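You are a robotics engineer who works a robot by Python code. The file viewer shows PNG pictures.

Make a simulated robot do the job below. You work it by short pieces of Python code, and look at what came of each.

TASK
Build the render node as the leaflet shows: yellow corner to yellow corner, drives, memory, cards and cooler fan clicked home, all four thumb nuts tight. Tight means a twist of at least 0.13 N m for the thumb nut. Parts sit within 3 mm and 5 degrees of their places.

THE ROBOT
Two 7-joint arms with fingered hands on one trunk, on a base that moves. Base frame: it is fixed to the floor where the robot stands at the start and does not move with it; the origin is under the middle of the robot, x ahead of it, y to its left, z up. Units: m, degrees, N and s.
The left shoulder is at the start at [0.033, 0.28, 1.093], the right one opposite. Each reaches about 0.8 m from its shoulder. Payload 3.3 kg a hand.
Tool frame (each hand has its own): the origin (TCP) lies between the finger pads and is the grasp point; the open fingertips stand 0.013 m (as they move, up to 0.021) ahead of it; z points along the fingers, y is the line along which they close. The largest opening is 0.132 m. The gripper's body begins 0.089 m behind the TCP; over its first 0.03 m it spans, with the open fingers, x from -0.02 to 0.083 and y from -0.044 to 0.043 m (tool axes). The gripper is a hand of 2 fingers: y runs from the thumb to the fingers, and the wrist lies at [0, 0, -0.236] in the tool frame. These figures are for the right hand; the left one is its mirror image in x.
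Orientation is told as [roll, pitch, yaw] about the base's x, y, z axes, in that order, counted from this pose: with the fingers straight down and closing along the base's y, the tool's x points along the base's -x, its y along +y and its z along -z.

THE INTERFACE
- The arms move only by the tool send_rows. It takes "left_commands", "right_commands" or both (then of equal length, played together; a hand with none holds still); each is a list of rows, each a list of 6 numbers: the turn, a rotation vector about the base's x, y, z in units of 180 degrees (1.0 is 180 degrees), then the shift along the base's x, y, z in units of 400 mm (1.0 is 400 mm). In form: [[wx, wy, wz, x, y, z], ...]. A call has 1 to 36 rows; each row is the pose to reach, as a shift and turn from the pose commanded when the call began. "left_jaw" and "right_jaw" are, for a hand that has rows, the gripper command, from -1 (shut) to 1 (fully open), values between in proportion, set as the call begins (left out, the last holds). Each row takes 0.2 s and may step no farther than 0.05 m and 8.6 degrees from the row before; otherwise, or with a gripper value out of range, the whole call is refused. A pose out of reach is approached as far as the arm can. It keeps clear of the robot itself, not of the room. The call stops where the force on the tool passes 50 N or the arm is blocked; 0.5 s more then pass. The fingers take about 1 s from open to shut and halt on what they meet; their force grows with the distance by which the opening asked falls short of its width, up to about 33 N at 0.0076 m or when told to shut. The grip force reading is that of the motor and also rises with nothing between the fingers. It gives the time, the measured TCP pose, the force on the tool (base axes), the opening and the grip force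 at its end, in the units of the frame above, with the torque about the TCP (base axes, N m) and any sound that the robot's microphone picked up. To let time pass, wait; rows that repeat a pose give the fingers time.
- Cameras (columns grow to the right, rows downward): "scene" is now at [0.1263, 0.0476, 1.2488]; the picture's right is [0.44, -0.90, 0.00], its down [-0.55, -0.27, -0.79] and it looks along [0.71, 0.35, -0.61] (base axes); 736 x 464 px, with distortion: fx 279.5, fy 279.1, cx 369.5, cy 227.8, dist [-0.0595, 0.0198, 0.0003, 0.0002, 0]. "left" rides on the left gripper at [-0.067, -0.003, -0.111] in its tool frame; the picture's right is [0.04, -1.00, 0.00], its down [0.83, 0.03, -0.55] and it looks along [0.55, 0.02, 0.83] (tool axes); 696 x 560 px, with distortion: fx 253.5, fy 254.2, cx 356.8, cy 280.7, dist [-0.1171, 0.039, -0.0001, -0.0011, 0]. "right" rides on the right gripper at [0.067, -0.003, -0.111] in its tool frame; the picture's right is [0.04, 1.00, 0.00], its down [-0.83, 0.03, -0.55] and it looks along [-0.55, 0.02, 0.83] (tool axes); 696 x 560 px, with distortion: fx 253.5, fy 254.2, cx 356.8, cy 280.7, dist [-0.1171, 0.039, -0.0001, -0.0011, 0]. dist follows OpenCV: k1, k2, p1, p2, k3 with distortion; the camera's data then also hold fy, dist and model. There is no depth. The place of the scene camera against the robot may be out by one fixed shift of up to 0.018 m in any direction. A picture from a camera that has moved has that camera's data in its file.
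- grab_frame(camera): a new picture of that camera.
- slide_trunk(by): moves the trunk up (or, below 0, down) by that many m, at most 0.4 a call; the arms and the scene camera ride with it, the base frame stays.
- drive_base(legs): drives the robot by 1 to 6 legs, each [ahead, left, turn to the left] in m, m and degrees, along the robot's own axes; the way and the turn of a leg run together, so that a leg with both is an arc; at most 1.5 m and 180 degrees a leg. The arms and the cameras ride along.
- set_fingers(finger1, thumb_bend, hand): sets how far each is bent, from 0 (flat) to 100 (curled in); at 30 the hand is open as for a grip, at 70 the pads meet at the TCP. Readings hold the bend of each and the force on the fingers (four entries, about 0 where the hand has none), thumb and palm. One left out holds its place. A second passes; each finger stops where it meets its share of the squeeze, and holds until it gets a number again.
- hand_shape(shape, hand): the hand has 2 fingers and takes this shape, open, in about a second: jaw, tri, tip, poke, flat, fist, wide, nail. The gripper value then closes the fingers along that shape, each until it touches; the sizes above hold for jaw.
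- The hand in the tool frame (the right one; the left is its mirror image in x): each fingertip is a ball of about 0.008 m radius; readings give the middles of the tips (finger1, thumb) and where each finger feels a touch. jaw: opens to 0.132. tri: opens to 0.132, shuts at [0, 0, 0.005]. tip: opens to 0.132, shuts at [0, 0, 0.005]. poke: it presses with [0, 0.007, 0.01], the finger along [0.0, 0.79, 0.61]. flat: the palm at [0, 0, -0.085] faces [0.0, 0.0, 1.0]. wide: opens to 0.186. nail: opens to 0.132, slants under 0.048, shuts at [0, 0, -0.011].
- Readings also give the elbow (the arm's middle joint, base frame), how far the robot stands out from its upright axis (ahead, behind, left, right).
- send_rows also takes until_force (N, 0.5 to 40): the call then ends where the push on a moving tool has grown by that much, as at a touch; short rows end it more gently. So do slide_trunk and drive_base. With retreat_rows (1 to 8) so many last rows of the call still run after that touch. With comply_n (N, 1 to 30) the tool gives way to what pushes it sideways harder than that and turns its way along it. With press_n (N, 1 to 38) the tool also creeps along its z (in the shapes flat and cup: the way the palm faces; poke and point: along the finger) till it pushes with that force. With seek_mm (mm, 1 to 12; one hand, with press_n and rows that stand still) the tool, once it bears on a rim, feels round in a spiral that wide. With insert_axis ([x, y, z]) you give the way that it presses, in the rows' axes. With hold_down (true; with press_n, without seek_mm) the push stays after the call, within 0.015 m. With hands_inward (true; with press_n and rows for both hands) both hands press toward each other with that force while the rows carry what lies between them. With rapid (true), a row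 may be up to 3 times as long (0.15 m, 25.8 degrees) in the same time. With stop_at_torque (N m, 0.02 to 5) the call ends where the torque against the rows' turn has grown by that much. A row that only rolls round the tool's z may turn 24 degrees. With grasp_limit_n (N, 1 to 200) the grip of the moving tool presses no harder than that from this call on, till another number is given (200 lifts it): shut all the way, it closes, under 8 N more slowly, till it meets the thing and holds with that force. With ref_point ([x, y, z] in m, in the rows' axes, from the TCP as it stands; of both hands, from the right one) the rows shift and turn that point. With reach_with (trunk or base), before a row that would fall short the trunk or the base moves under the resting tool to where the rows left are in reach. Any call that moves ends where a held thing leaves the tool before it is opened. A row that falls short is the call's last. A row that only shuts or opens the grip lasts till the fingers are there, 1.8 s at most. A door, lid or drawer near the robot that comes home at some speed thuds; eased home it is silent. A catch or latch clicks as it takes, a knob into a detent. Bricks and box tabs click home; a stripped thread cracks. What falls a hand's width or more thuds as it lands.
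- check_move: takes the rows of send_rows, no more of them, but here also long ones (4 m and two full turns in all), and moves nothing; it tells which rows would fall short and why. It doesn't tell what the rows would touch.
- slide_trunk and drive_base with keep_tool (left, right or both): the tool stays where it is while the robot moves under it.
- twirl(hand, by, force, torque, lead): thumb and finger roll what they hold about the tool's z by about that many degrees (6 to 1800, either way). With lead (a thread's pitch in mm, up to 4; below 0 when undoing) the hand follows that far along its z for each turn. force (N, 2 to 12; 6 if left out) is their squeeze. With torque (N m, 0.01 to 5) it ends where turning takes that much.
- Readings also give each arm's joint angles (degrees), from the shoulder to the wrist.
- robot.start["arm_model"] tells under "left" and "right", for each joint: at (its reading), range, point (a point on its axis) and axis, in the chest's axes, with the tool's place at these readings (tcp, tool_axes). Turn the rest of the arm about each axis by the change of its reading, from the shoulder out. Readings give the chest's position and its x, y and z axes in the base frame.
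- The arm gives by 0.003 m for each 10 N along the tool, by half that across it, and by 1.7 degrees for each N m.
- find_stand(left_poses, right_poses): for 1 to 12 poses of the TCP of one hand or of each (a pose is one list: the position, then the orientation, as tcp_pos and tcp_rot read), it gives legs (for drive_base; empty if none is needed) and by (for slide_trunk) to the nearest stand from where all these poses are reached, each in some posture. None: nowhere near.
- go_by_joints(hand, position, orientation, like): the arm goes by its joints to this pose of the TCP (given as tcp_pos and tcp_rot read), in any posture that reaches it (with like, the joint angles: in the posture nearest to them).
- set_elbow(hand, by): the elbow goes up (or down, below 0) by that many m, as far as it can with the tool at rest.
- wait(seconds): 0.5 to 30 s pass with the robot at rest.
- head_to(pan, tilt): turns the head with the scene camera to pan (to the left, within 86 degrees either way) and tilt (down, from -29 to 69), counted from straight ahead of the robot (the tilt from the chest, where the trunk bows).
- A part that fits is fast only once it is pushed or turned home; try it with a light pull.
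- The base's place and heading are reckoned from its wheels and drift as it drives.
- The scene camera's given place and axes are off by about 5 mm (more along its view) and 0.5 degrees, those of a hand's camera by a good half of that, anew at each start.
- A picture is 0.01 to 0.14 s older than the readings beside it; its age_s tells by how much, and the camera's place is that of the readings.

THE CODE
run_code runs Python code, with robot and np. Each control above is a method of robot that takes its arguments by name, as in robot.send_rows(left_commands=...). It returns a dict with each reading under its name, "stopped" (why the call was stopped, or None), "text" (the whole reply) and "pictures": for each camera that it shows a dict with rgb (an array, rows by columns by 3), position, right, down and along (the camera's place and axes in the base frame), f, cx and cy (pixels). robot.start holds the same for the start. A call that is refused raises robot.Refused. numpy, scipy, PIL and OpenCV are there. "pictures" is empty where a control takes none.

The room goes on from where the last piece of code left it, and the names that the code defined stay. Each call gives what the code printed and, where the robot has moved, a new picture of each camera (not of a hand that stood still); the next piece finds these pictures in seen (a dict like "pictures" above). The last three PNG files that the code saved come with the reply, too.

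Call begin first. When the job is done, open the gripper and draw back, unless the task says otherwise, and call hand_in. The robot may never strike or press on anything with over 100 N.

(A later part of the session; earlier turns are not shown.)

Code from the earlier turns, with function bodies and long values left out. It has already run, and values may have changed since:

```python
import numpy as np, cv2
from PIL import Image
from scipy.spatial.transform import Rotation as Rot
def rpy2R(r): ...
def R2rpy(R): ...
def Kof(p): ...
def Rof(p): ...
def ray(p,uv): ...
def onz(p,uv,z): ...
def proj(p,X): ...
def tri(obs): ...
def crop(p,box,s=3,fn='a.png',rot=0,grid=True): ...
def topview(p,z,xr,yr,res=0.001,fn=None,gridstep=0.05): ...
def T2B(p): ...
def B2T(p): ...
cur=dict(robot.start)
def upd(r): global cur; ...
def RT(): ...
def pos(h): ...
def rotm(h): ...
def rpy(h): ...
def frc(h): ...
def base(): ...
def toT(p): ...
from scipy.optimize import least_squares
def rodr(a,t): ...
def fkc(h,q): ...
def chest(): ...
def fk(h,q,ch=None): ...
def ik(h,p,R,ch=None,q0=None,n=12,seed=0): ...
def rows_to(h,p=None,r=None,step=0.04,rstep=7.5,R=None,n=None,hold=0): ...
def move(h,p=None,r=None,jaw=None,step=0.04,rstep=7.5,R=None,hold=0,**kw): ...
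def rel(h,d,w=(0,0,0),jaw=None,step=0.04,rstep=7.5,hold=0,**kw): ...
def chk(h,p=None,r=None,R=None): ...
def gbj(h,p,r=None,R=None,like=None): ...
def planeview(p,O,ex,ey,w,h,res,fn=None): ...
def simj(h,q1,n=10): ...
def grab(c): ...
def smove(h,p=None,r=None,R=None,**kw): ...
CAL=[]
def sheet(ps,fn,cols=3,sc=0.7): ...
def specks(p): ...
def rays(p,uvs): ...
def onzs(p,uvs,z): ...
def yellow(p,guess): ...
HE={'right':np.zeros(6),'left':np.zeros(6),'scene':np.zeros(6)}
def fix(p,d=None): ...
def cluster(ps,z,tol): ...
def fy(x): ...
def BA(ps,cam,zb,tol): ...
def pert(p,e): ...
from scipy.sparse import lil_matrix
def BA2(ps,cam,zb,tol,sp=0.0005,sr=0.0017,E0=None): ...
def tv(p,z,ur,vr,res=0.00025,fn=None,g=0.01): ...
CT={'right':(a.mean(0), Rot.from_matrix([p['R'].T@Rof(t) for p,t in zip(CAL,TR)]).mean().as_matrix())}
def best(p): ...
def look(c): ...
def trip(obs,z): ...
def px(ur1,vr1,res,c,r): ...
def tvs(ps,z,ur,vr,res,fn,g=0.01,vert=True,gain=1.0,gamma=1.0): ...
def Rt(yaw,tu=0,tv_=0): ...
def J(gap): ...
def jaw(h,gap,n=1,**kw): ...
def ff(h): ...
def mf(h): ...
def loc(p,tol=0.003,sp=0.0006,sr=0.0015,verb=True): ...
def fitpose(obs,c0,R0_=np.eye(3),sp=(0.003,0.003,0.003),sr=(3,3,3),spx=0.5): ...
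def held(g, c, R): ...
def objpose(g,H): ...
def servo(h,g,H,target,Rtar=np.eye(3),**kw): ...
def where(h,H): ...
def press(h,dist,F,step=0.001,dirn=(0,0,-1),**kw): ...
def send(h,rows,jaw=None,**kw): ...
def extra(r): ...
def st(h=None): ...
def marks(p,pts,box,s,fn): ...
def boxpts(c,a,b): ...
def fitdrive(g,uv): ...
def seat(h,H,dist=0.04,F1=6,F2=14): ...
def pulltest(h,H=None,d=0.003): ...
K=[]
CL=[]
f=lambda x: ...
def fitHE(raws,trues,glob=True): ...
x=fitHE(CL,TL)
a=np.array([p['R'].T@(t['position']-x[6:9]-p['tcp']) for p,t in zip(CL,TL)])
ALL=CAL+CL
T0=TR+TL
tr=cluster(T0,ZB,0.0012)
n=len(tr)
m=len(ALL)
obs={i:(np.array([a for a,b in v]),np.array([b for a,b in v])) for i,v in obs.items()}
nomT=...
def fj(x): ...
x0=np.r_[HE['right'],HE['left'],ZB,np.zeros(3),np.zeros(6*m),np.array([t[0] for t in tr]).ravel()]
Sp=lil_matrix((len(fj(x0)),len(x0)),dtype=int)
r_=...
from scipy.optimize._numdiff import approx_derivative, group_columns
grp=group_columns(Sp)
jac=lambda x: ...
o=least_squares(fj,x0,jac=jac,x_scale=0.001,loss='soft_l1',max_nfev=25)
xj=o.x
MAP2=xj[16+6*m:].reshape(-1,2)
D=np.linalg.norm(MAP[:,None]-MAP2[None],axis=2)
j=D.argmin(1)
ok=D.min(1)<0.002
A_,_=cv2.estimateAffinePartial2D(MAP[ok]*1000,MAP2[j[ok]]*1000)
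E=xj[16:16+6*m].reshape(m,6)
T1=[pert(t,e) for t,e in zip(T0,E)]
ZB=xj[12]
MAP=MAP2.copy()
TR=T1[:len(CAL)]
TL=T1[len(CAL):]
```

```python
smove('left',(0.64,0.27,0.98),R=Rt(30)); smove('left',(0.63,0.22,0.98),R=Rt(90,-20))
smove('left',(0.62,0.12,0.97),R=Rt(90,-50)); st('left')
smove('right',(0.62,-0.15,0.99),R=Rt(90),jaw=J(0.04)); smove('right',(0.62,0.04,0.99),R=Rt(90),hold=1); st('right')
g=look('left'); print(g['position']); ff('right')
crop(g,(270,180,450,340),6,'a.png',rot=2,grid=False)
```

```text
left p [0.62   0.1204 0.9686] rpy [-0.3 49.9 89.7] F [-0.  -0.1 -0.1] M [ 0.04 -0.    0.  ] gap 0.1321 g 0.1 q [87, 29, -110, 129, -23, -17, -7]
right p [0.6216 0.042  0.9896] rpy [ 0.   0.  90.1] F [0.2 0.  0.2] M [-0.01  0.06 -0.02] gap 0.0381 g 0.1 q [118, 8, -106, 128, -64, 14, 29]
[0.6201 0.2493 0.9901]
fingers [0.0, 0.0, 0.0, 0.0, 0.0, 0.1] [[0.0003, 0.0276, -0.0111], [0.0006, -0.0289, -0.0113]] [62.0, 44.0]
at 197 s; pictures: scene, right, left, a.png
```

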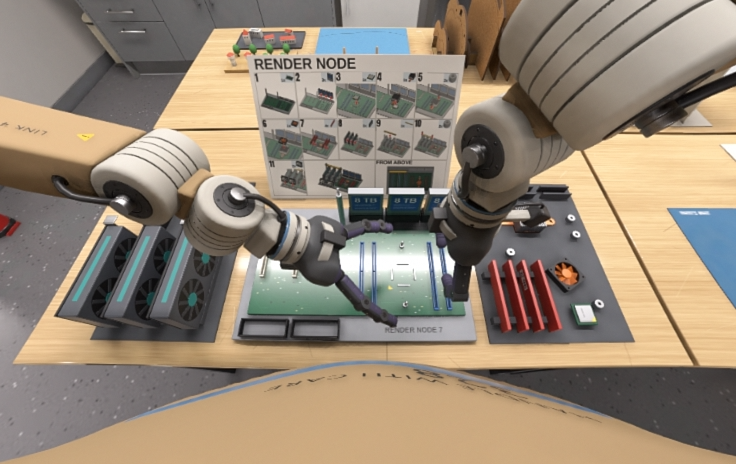

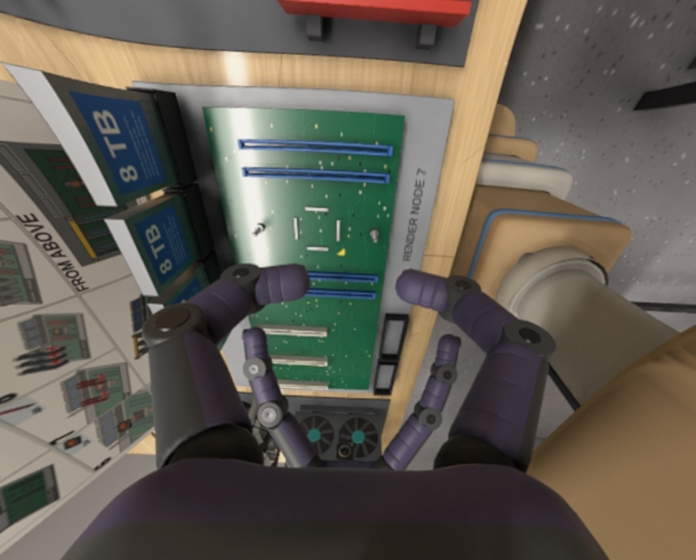

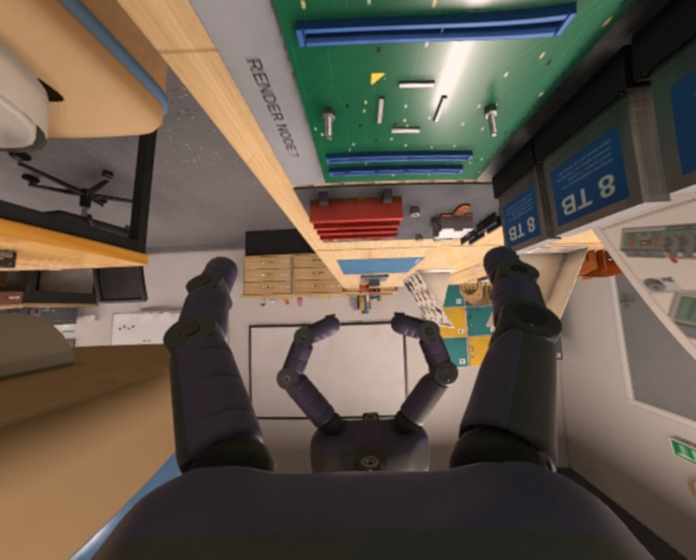

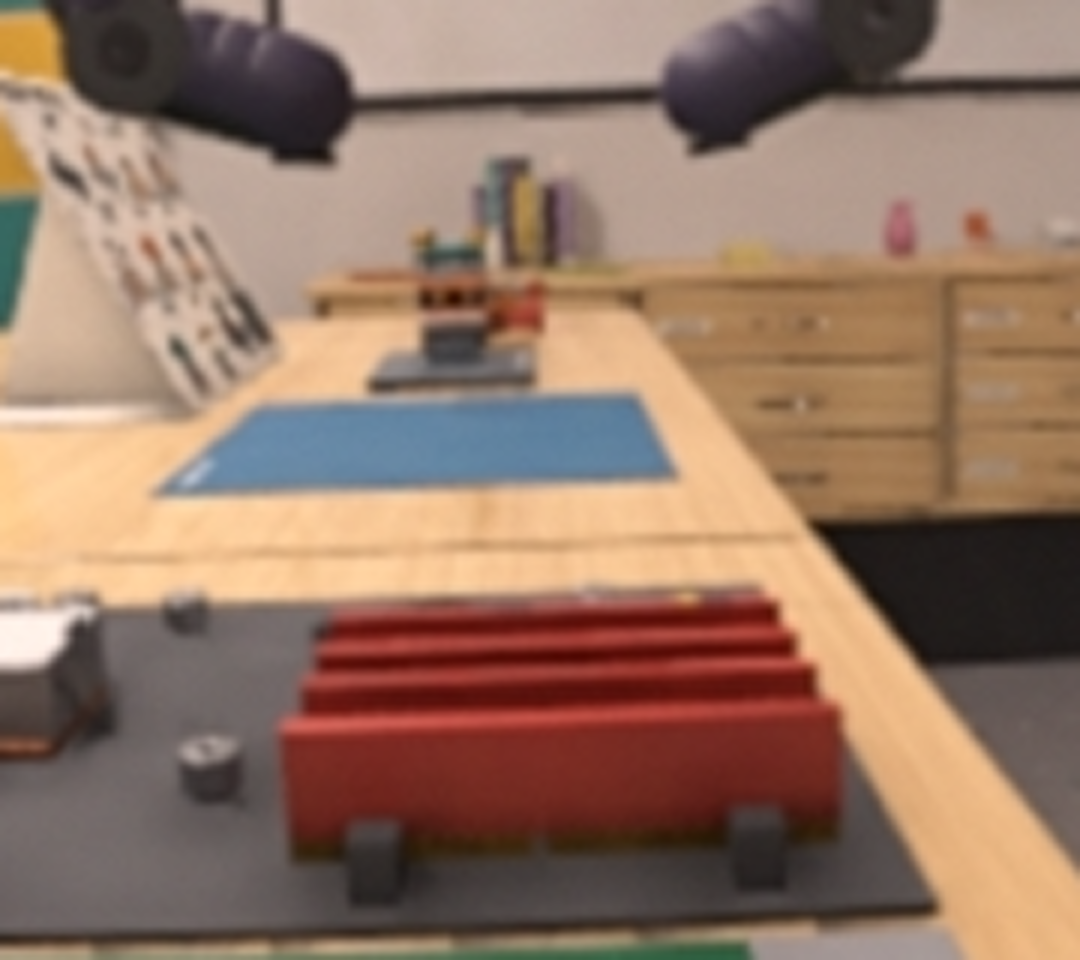

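```python
smove('left',(0.63,0.25,1.0),R=Rt(90,-20)); smove('left',(0.68,0.42,1.08),R=Rt(30)); st('left')
smove('right',(0.61,-0.15,0.97),R=Rt(90),jaw=J(0.022)); smove('right',(0.5785,-0.2645,0.93),R=Rt(90))
smove('right',(0.5785,-0.2645,0.875),R=Rt(90),hold=1); st('right'); g=look('right'); ff('right')
tvs([g]+[best(p) for p in K],0.842,(0.545,0.615),(-0.30,-0.235),0.0002,'a.png',vert=False)
```

```text
left p [0.6799 0.4182 1.0794] rpy [ 0.2 -0.1 30.2] F [-0.   0.3 -0.3] M [0.01 0.03 0.04] gap 0.1321 g 0.0 q [140, 38, -121, 125, -70, 31, -67]
Traceback (most recent call last):
  File "code63", line 3, in <module>
    smove('right',(0.61,-0.15,0.97),R=Rt(90),jaw=J(0.022)); smove('right',(0.5785,-0.2645,0.93),R=Rt(90))
                                                            ~~~~~^^^^^^^^^^^^^^^^^^^^^^^^^^^^^^^^^^^^^^^^
  File "code22", line 9, in smove
    raise RuntimeError('not reachable: '+t)
RuntimeError: not reachable: right hand would fall short: row 1, 2 (row 1: joint 3, 4 at its end (1 is at the shoulder); short by 0.032 m and 0.0 degrees; another posture of the arm reaches the last pose; with reach_with the robot looks for a place from which the rows are in reach)
right fingertips at the last pose, as now bent (base frame): [[0.611, -0.079, 0.94], [0.648, -0.067, 0.94]]
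at 204 s; pictures: scene, right, left
```

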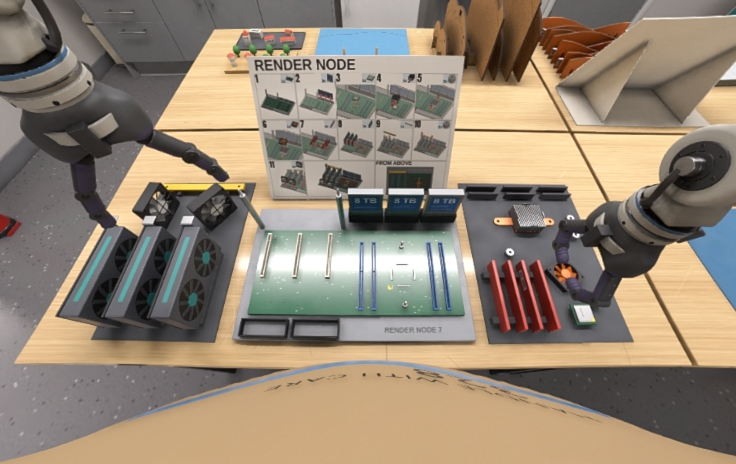

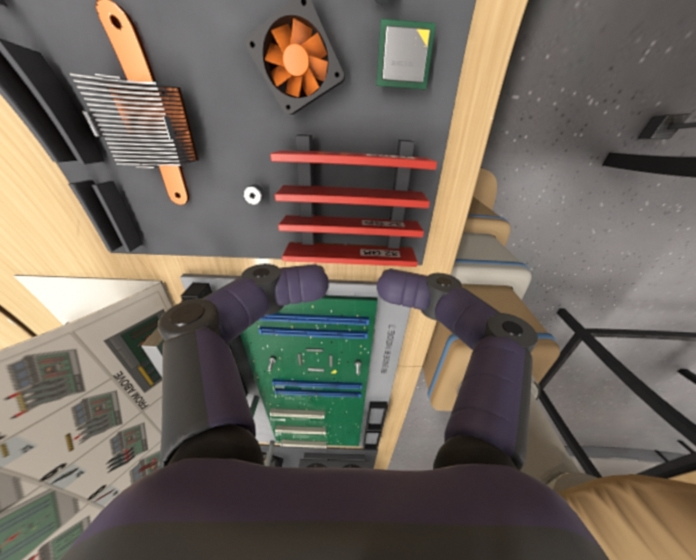

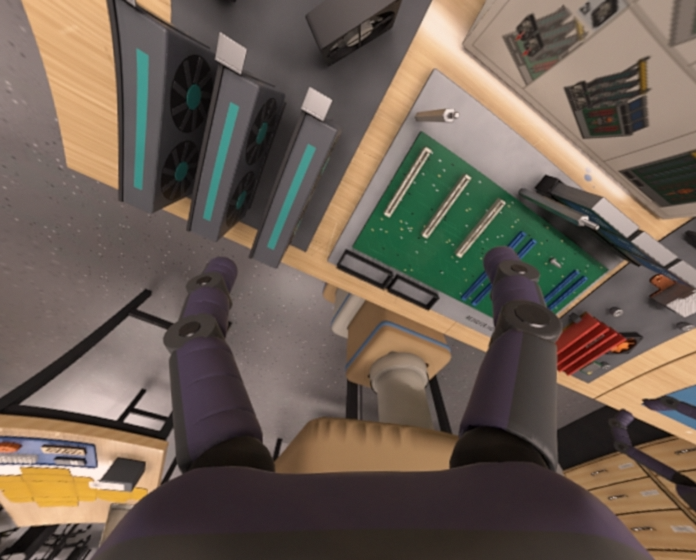

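```python
o=upd(robot.slide_trunk(by=0.06)); extra(o); base(); st()
smove('right',(0.65,-0.2,0.97),R=Rt(90)); smove('right',(0.5785,-0.2645,0.93),R=Rt(90))
smove('right',(0.5785,-0.2645,0.875),R=Rt(90),hold=1); st('right'); g=look('right'); ff('right')
tvs([g]+[best(p) for p in K],0.842,(0.545,0.615),(-0.30,-0.235),0.0002,'a.png',vert=False)
```

```text
base [0.3627 0.1511] 0.10000000000000142 chest [0.3675 0.1504 1.303 ] out [0.404, 0.305, 0.516, 0.526] trunk [-0.588, 0.173] t 205.1
left p [0.6795 0.419  1.1396] rpy [ 0.3 -0.2 30.3] F [ 0.3 -0.2 -0.6] M [ 0.03 -0.03  0.  ] gap 0.1321 g 0.1 q [128, 41, -104, 124, -84, 29, -69]
right p [ 0.6129 -0.1518  1.0313] rpy [-0.4 -0.1 89.6] F [-0.8  0.6 -0.3] M [-0.02 -0.02 -0.03] gap 0.0223 g 0.1 q [138, 39, -147, 144, -50, 5, -1]
right p [ 0.5784 -0.2643  0.8734] rpy [ 0.1  0.  89.9] F [0.5 0.  0. ] M [-0.04  0.   -0.02] gap 0.0223 g 0.1 q [86, 76, -122, 125, -60, -21, -46]
fingers [0.0, 0.1, 0.0, 0.0, 0.1, 0.0] [[0.0001, 0.0194, -0.0109], [0.0004, -0.0201, -0.0109]] [69.0, 53.0]
at 209 s; pictures: scene, right, left, a.png
```

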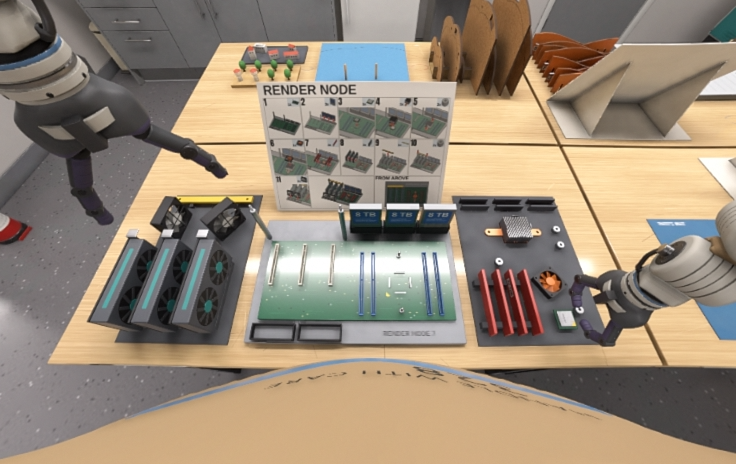

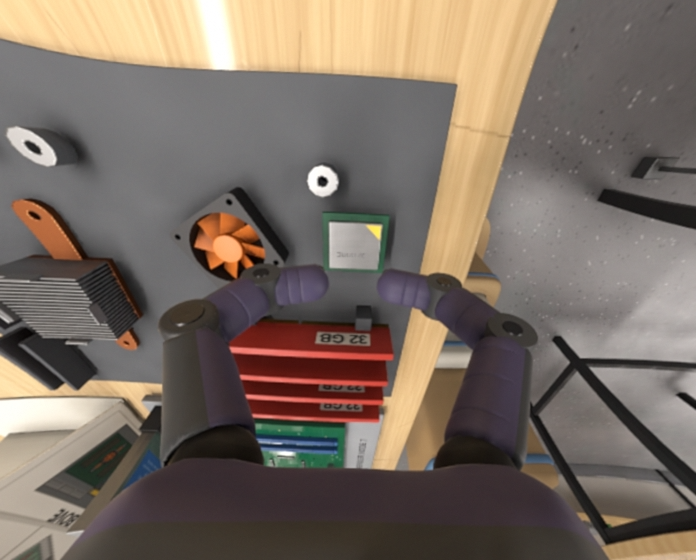

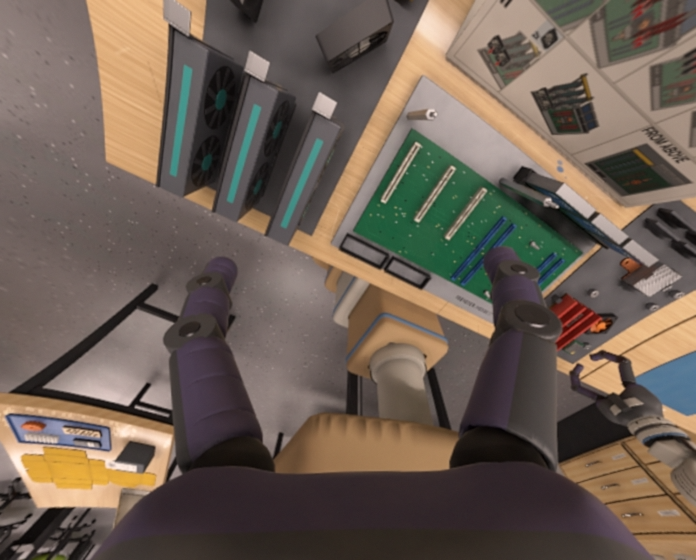

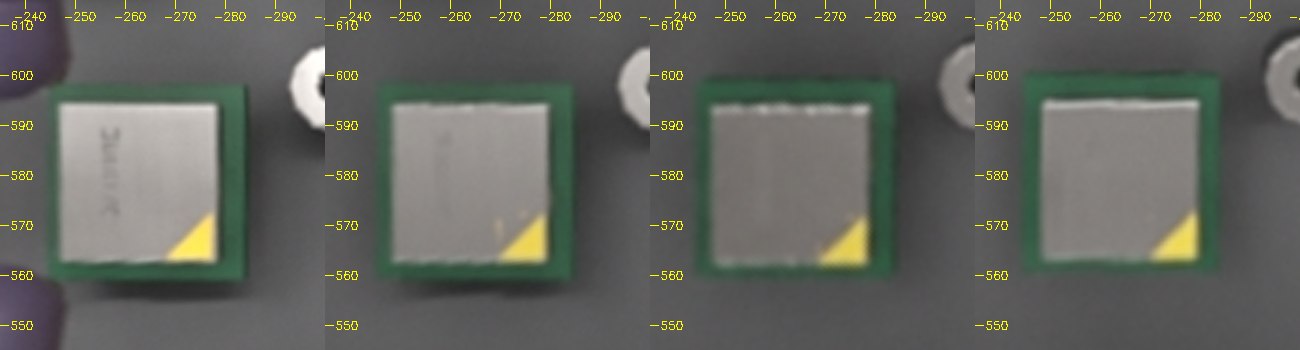

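```python
rel('right',(0,0.001,-0.022),step=0.011,jaw=J(0.018),hold=3); st('right'); ff('right')
press('right',0.018,1.5,step=0.001); st('right'); ff('right'); print(cur.get('right_touch')); g1=look('right')
crop(g1,(270,200,440,330),6,'a.png')
```

```text
right p [ 0.5791 -0.2635  0.8511] rpy [ 0.   0.  89.9] F [-0.2 -0.3 -0.8] M [ 0.03  0.   -0.03] gap 0.0173 g 0.1 q [82, 74, -122, 122, -55, -22, -48]
fingers [0.0, 0.0, 0.0, 0.1, 0.0, 0.0] [[-0.0003, 0.0177, -0.011], [-0.0004, -0.0178, -0.0111]] [70.0, 54.0]
STOPPED stopped in row 15 (right hand): the force on the tool changed by as much as was asked; the commanded pose now 
right p [ 0.5803 -0.2629  0.8377] rpy [ 0.   0.  89.9] F [0.3 0.3 0.2] M [-0.03 -0.01  0.03] gap 0.0174 g 0.2 q [79, 72, -123, 119, -52, -23, -50]
fingers [0.0, 0.0, 0.1, 0.0, 0.8, 0.0] [[-0.0003, 0.0177, -0.011], [-0.0004, -0.0178, -0.0111]] [70.0, 54.0]
[None, [-0.0005, -0.012, -0.0033]]
at 214 s; pictures: scene, right, a.png
```

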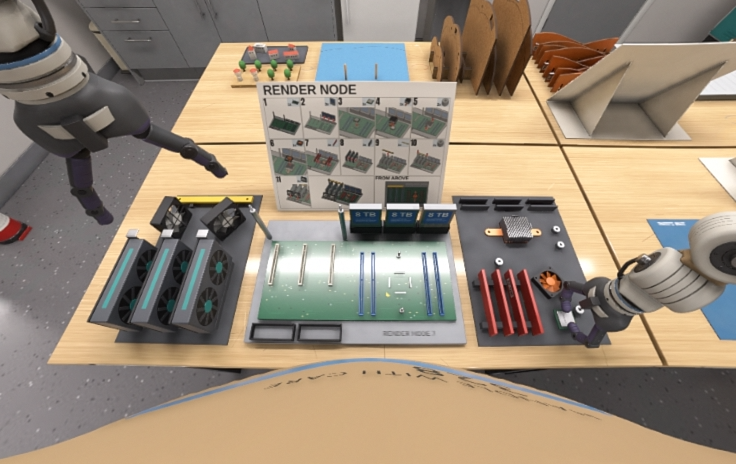

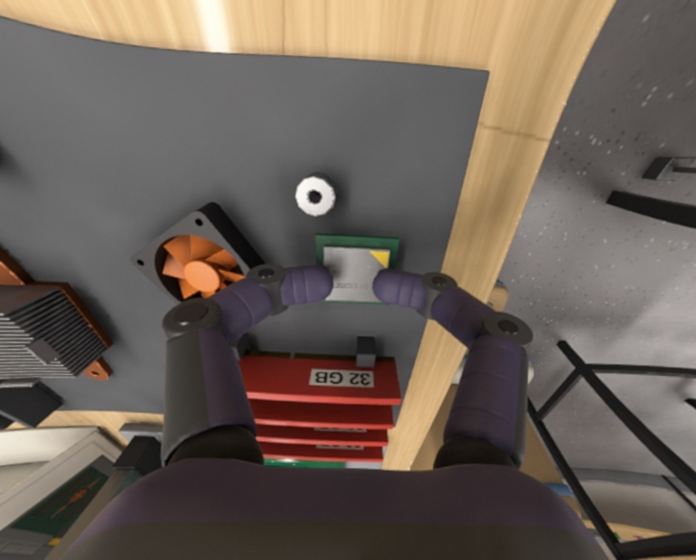

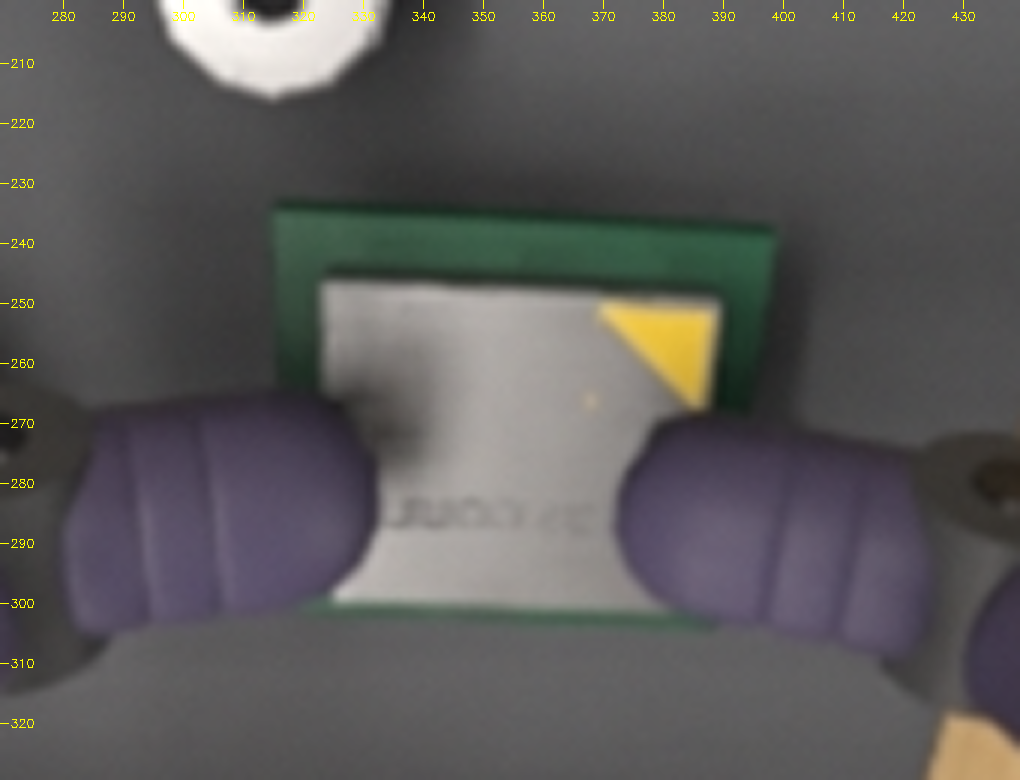

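```python
rel('right',(-0.0011,0,0.002)); jaw('right',0.0325,n=2); st('right'); ff('right')
press('right',0.007,1.5,step=0.0007); st('right'); ff('right'); print(cur.get('right_touch')); g1=look('right')
crop(g1,(270,200,440,330),6,'a.png')
```

```text
right p [ 0.5795 -0.2641  0.8394] rpy [ 0.   0.  89.9] F [-0.6 -0.3 -0.6] M [ 0.01  0.01 -0.02] gap 0.0303 g 0.2 q [79, 73, -123, 120, -52, -23, -50]
fingers [0.1, 0.1, 0.0, 0.0, 0.0, 0.0] [[0.0004, 0.0247, -0.011], [-0.0002, -0.0251, -0.0106]] [65.0, 48.0]
STOPPED stopped in row 10 (right hand): the force on the tool changed by as much as was asked; the commanded pose now 
right p [ 0.5793 -0.2633  0.8339] rpy [ 0.   0.  89.9] F [-0.9 -0.5  0.7] M [-0.02  0.04  0.  ] gap 0.0318 g 0.0 q [78, 72, -123, 119, -51, -23, -50]
fingers [0.9, 0.0, 0.1, 0.0, 0.0, 0.1] [[0.0004, 0.0247, -0.011], [-0.0002, -0.0251, -0.0106]] [65.0, 49.0]
[[-0.0011, 0.0193, -0.0023], None]
at 218 s; pictures: scene, right, a.png
```

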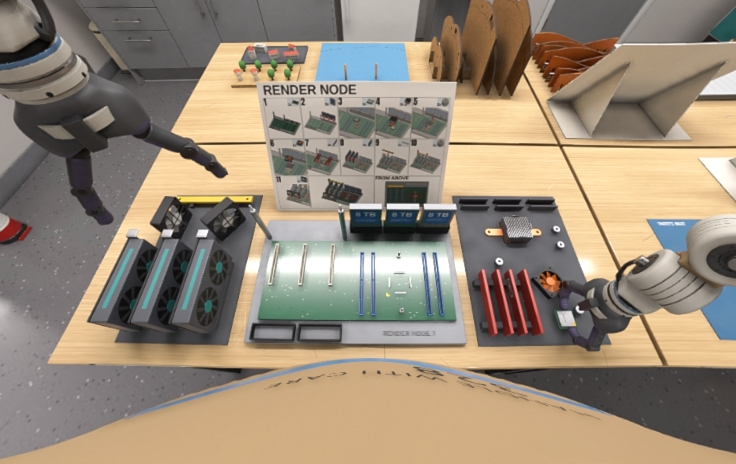

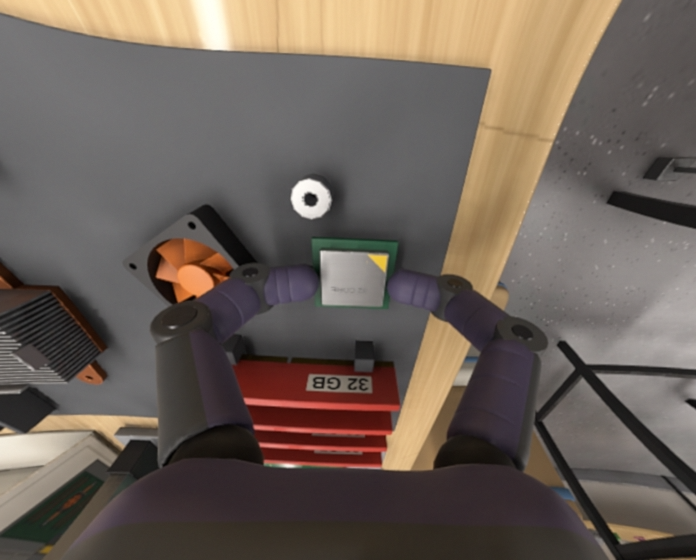

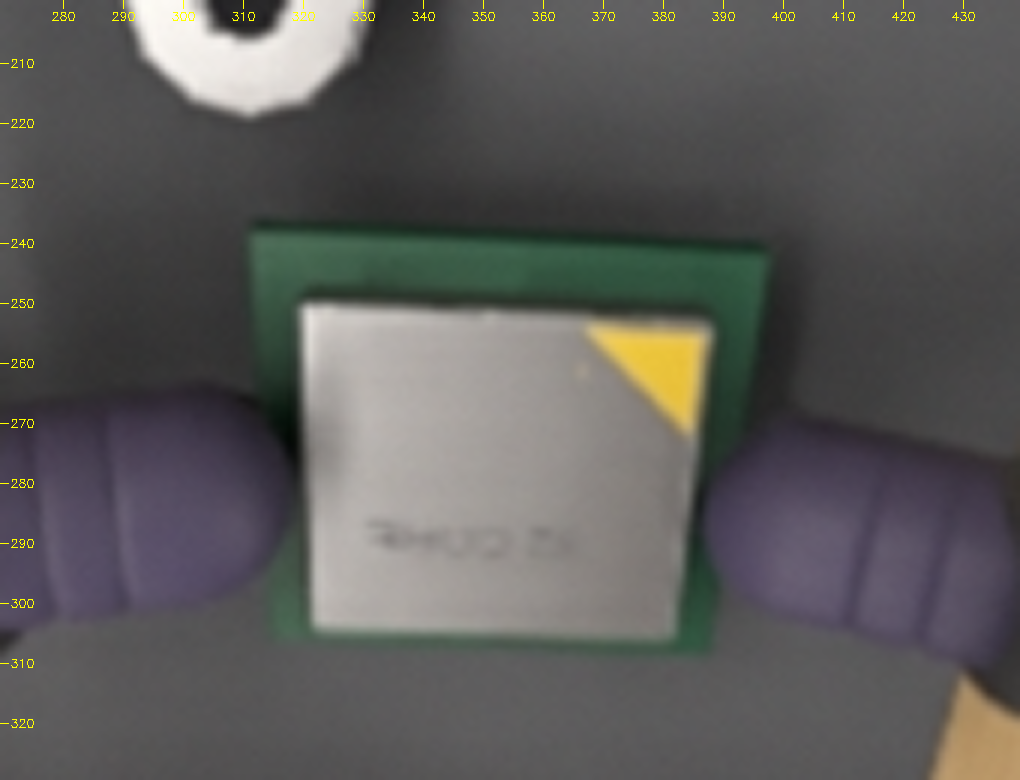

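```python
rel('right',(0,0,0.0007))
send('right',[[0]*6]*3,jaw=-1,grasp_limit_n=6); st('right'); ff('right'); print(cur.get('right_touch')); g1=look('right')
rel('right',(0,0,0.012),step=0.003,hold=2); st('right'); ff('right'); print(cur.get('right_touch')); g2=look('right')
Image.fromarray(np.vstack([cv2.resize(p['rgb'][220:330,270:440],None,fx=5,fy=5,interpolation=cv2.INTER_CUBIC) for p in [g1,g2]])).save('a.png')
```

```text
right p [ 0.5788 -0.2634  0.8344] rpy [ 0.   0.  89.9] F [-0.6 -0.1  1.9] M [-0.03 -0.01 -0.01] gap 0.0273 g 5.6 q [78, 72, -123, 119, -51, -23, -50]
fingers [4.3, 0.0, 0.1, 0.0, 4.2, 0.0] [[-0.0005, 0.0211, -0.0122], [0.0005, -0.0215, -0.0118]] [68.0, 51.0]
[[-0.0006, 0.0161, -0.0048], [-0.0011, -0.0158, -0.0053]]
right p [ 0.5787 -0.2648  0.847 ] rpy [ 0.   0.  89.9] F [0.7 0.6 0.1] M [-0.01  0.    0.01] gap 0.0255 g 6.2 q [80, 73, -122, 121, -54, -23, -49]
fingers [4.8, 0.1, 0.0, 0.0, 4.7, 0.0] [[-0.0001, 0.0217, -0.0109], [0.0004, -0.0224, -0.0113]] [68.0, 51.0]
[[0.0, 0.0164, -0.0038], [-0.0005, -0.0159, -0.0037]]
at 221 s; pictures: scene, right, a.png
```

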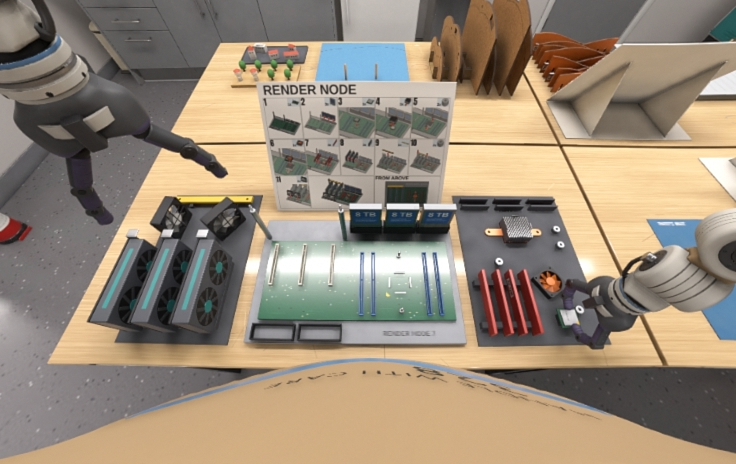

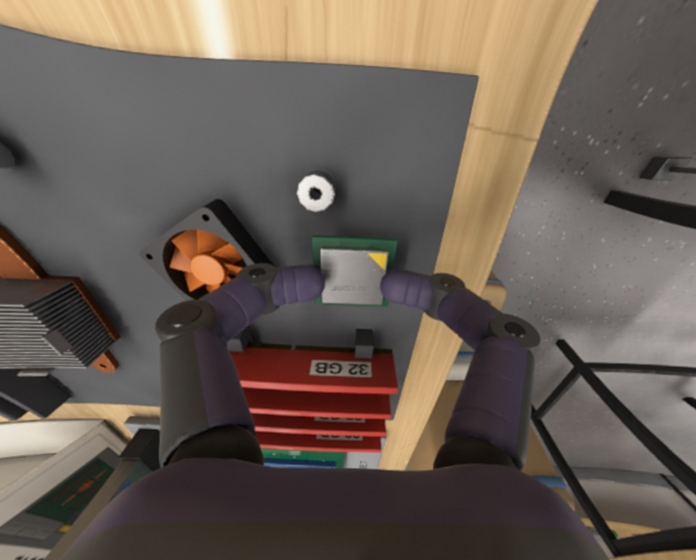

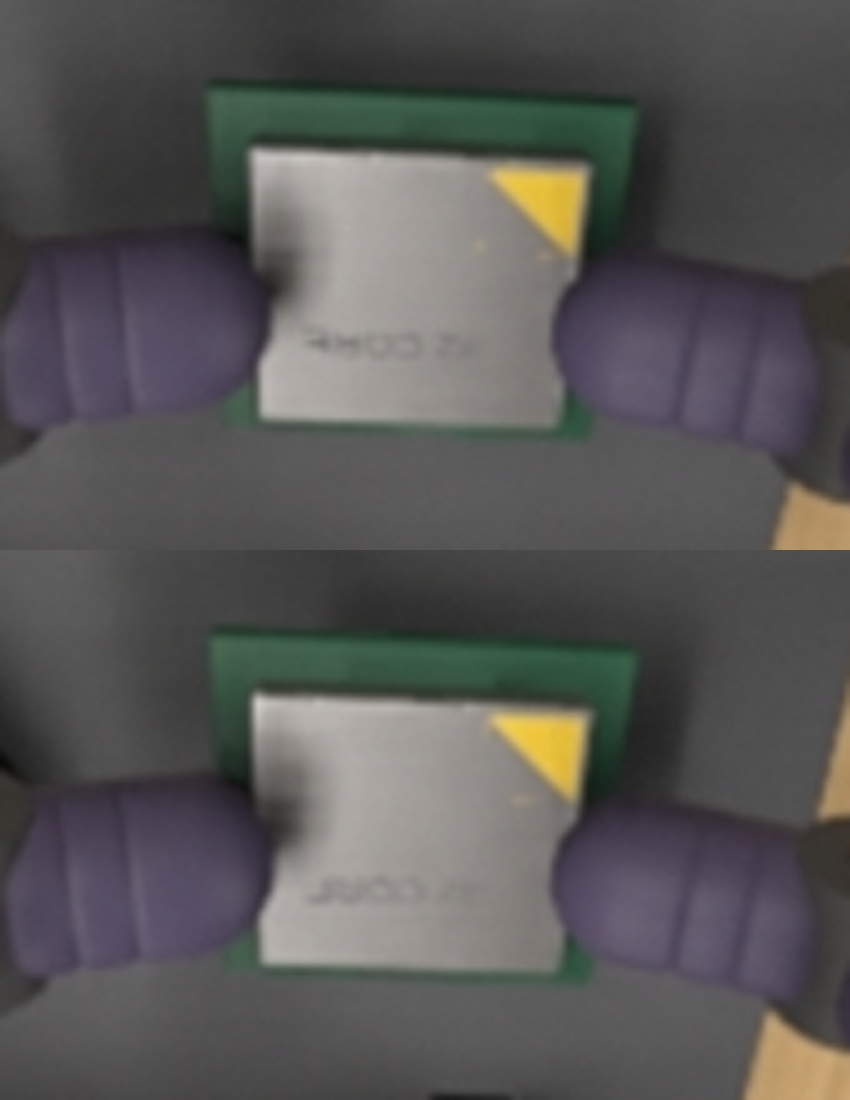

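```python
upd(robot.wait(seconds=4)); g3=look('right'); st('right'); print(cur.get('right_touch'))
Image.fromarray(np.vstack([cv2.resize(p['rgb'][220:330,270:440],None,fx=5,fy=5,interpolation=cv2.INTER_CUBIC) for p in [g2,g3]])).save('a.png')
print(np.abs(g2['rgb'][235:310,315:395].astype(int)-g3['rgb'][235:310,315:395]).mean())
```

```text
right p [ 0.5788 -0.2647  0.847 ] rpy [ 0.   0.  89.9] F [-1.1 -0.3  0.1] M [-0.03 -0.01  0.  ] gap 0.0255 g 6.3 q [80, 73, -122, 121, -54, -23, -49]
[[0.0001, 0.0156, -0.004], [-0.0005, -0.0151, -0.0044]]
5.831166666666666
at 225 s; pictures: scene, a.png
```

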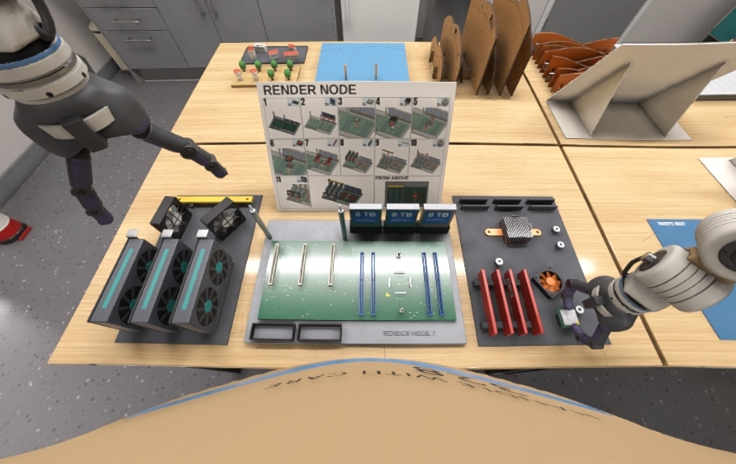

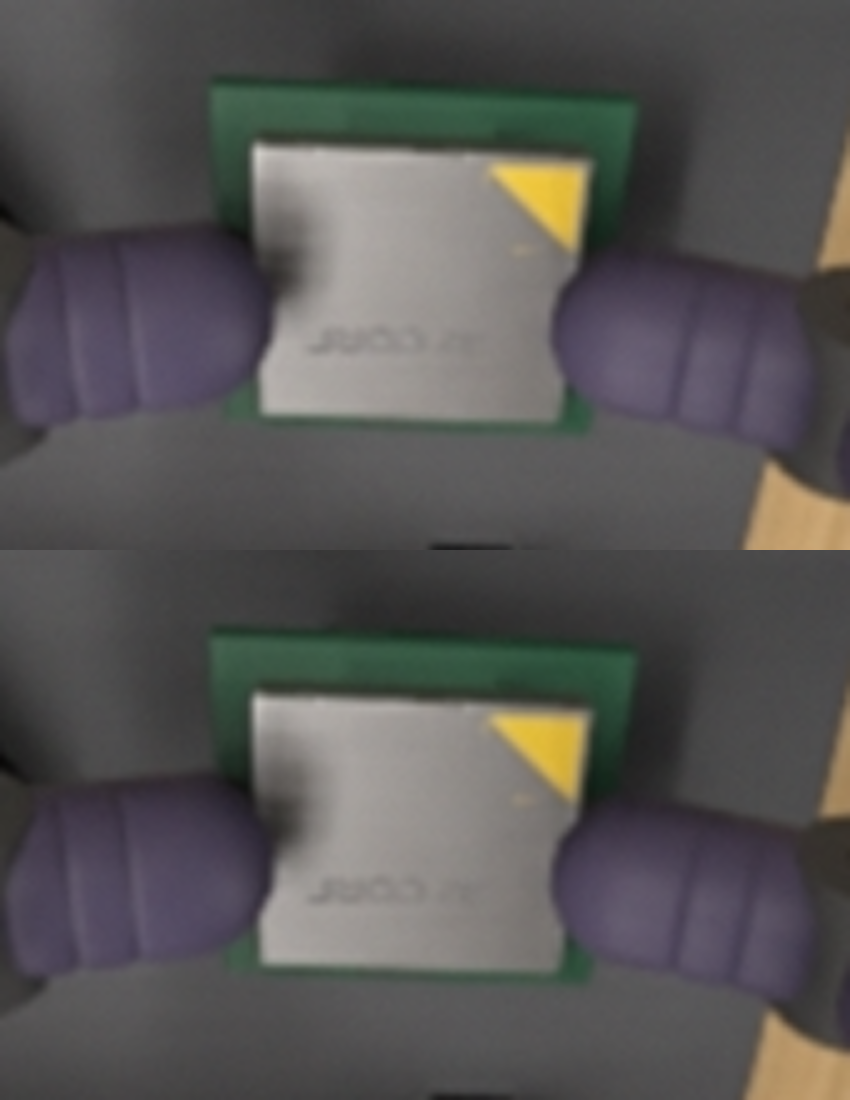

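```python
rel('right',(0,0,0.045),step=0.01)
smove('right',(0.645,-0.19,0.892),R=Rt(60),step=0.015,rstep=5)
smove('right',(0.655,-0.03,0.892),R=Rt(20),step=0.015,rstep=5)
smove('right',(0.661,0.081,0.885),R=Rt(0),step=0.015,rstep=5)
smove('right',(0.661,0.081,0.858),R=Rt(0),step=0.01,hold=2); st('right'); g=loc(look('right')); print(g['tcpv'])
crop(g,(290,215,420,325),8,'a.png')
```

```text
right p [0.6614 0.0815 0.8575] rpy [-0.2  0.  -0.2] F [ 0.   0.1 -0.1] M [0.02 0.   0.01] gap 0.0255 g 6.2 q [81, 0, -112, 94, -69, -11, 94]
loc n=27 rms=0.10 [-0.94  0.07  0.73] [0.04 0.04 0.01]
[0.6606 0.0807 0.8577]
at 235 s; pictures: scene, right, a.png
```

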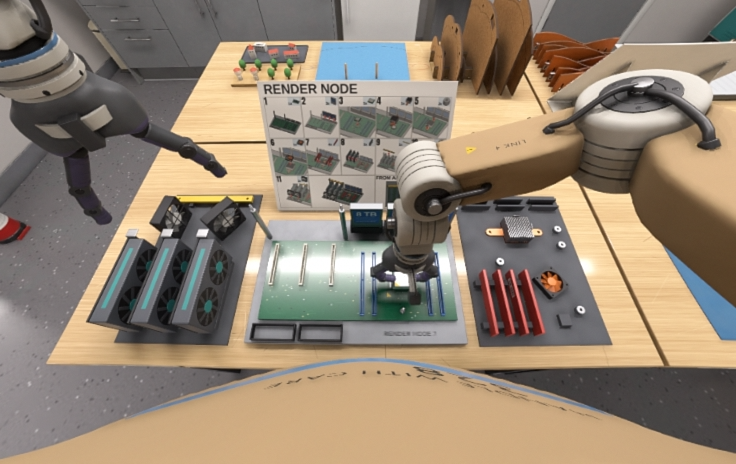

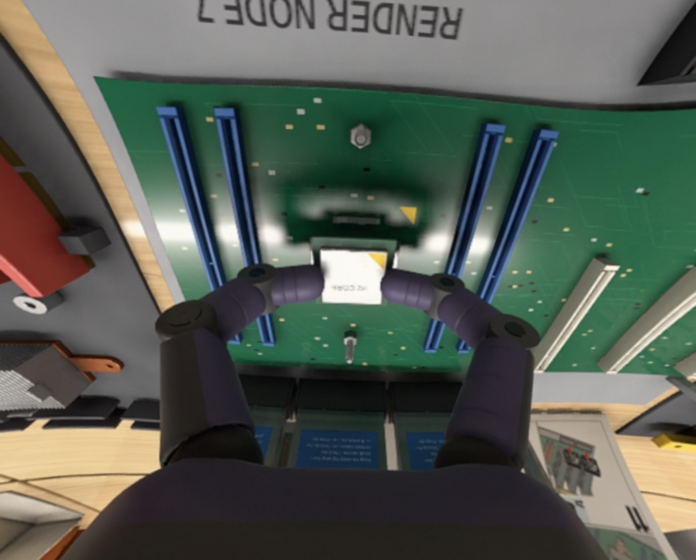

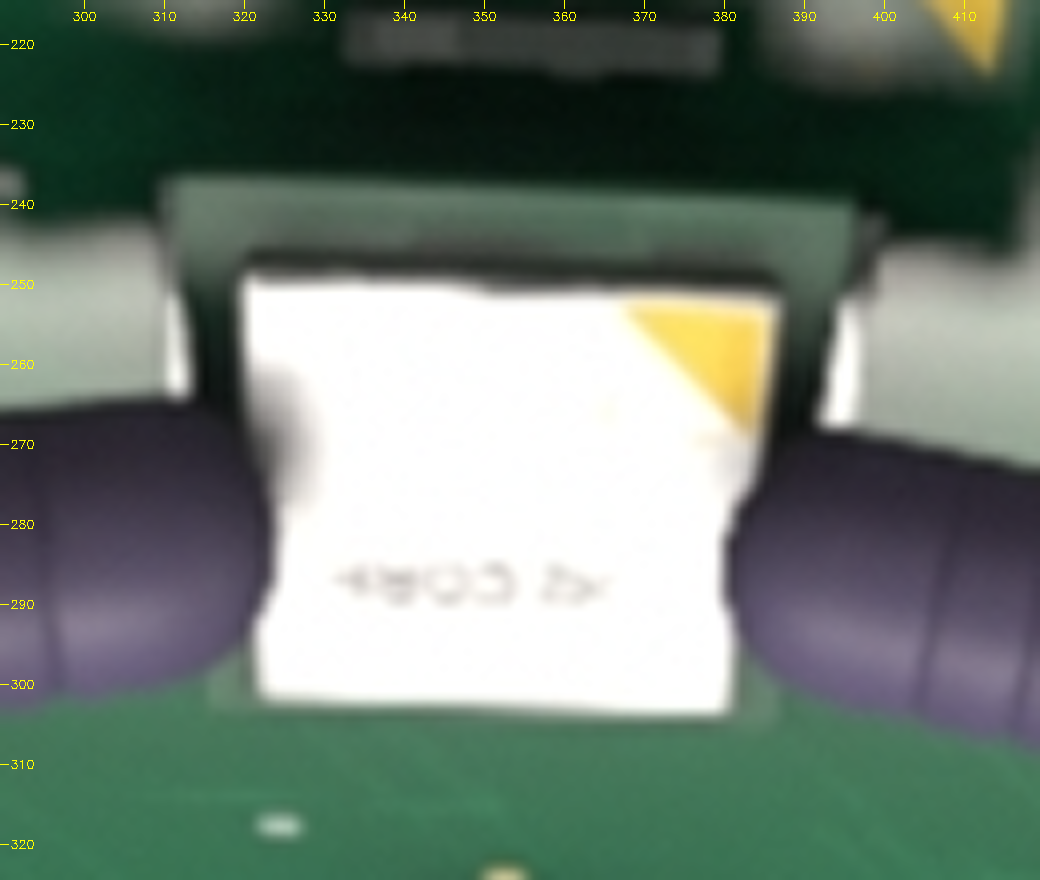

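```python
a_,b_,h_=0.02,0.016,0.0035
ob=[((-a_,-a_,0),(311.2,236.5)),((-a_,a_,0),(396,240)),((a_,-a_,0),(315.5,303)),((a_,a_,0),(386.7,305.3)),((-b_,-b_,h_),(319.7,248.3)),((-b_,b_,h_),(387.3,251.5)),((b_,-b_,h_),(322,301.5)),((b_,b_,h_),(380.8,303.8))]
c,R=fitpose([(g,m,uv) for m,uv in ob],g['tcpv']+[0,0,0.002],sp=(0.003,0.003,0.0007),sr=(1.5,3,3))
H=held(g,c,R)
RB=Rot.from_euler('z',-0.25,degrees=True).as_matrix()
SOCK=np.array([0.6612,0.081,ZB])
servo('right',g,H,SOCK+[0,0,0.009],RB,step=0.004); g=where('right',H); st('right')
crop(g,(290,215,420,325),8,'a.png')
```

```text
fit c [0.6622 0.0808 0.859 ] rot [-0.25  1.05  0.07] res px [ 0.2  0.3  0.2  0.4 -0.  -0.1  0.2  0.2 -0.5 -0.1  0.3 -0.5 -0.4  0.1  0.1 -0.1]
obj at [0.6622 0.0808 0.859 ] rot err [ 0.25 -1.05 -0.32] move [-1.   0.2 -8.3]
loc n=26 rms=0.09 [-0.92 -0.09 -0.26] [-0.03 -0.02  0.02]
obj [0.6614 0.0811 0.8507] [ 0.08 -0.07 -0.43]
right p [0.6607 0.0809 0.8494] rpy [ 0.2 -0.9 -0.7] F [0. 0. 0.] M [0.02 0.   0.01] gap 0.0255 g 6.3 q [80, 0, -113, 94, -68, -14, 94]
at 236 s; pictures: scene, right, a.png
```

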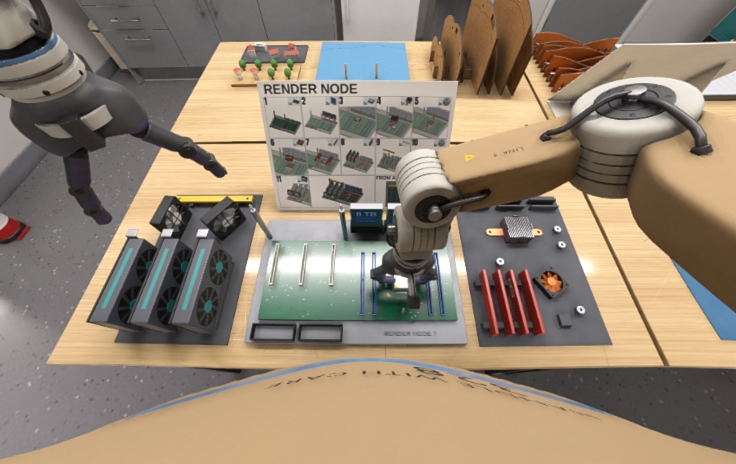

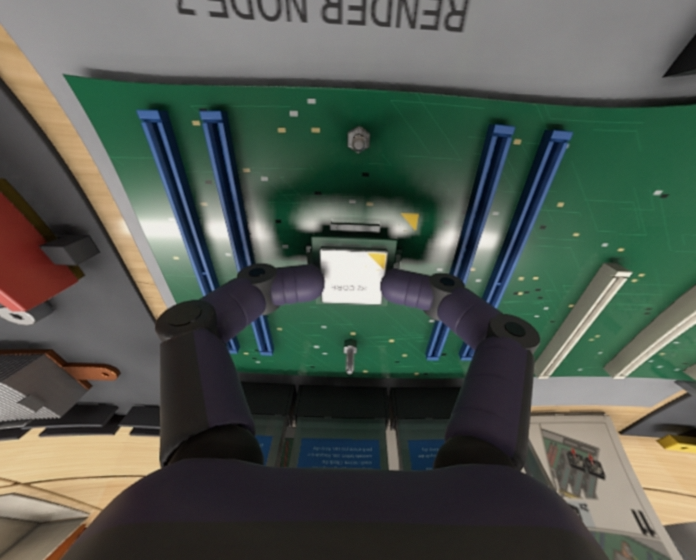

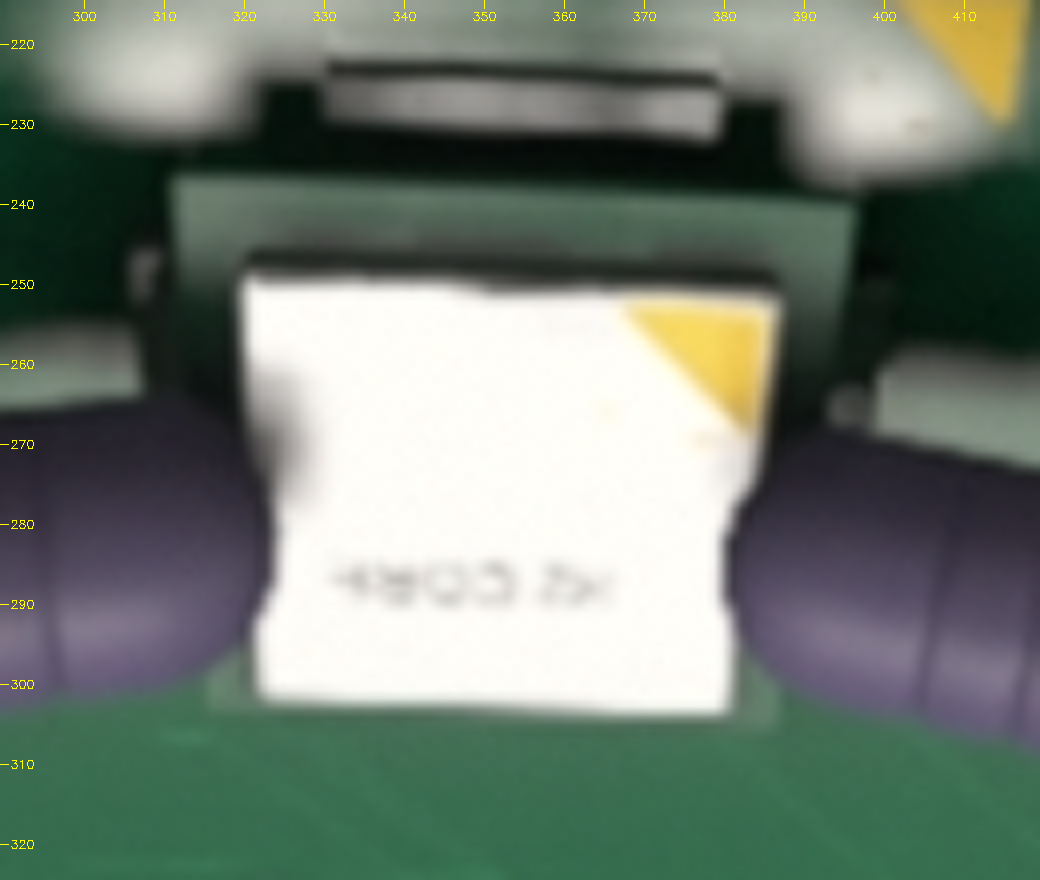

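```python
press('right',0.011,1.5,step=0.0007); st('right'); ff('right'); print(cur.get('right_touch')); g=where('right',H)
crop(g,(290,215,420,325),8,'a.png')
```

```text
STOPPED stopped in row 13 (right hand): the force on the tool changed by as much as was asked; the commanded pose now 
right p [0.6601 0.0811 0.8419] rpy [ 0.2 -0.9 -0.7] F [0.8 0.5 1.2] M [-0.    0.02  0.01] gap 0.0255 g 5.6 q [79, 0, -113, 93, -67, -14, 93]
fingers [5.5, 0.0, 0.0, 0.1, 4.8, 0.0] [[-0.0001, 0.0217, -0.0109], [0.0004, -0.0224, -0.0113]] [68.0, 51.0]
[[0.0001, 0.0165, -0.0038], [0.0003, -0.0155, -0.0036]]
loc n=24 rms=0.11 [ 0.54 -0.08 -0.35] [-0.03 -0.02 -0.02]
obj [0.6617 0.0809 0.8433] [ 0.1  -0.06 -0.42]
at 239 s; pictures: scene, right, a.png
```

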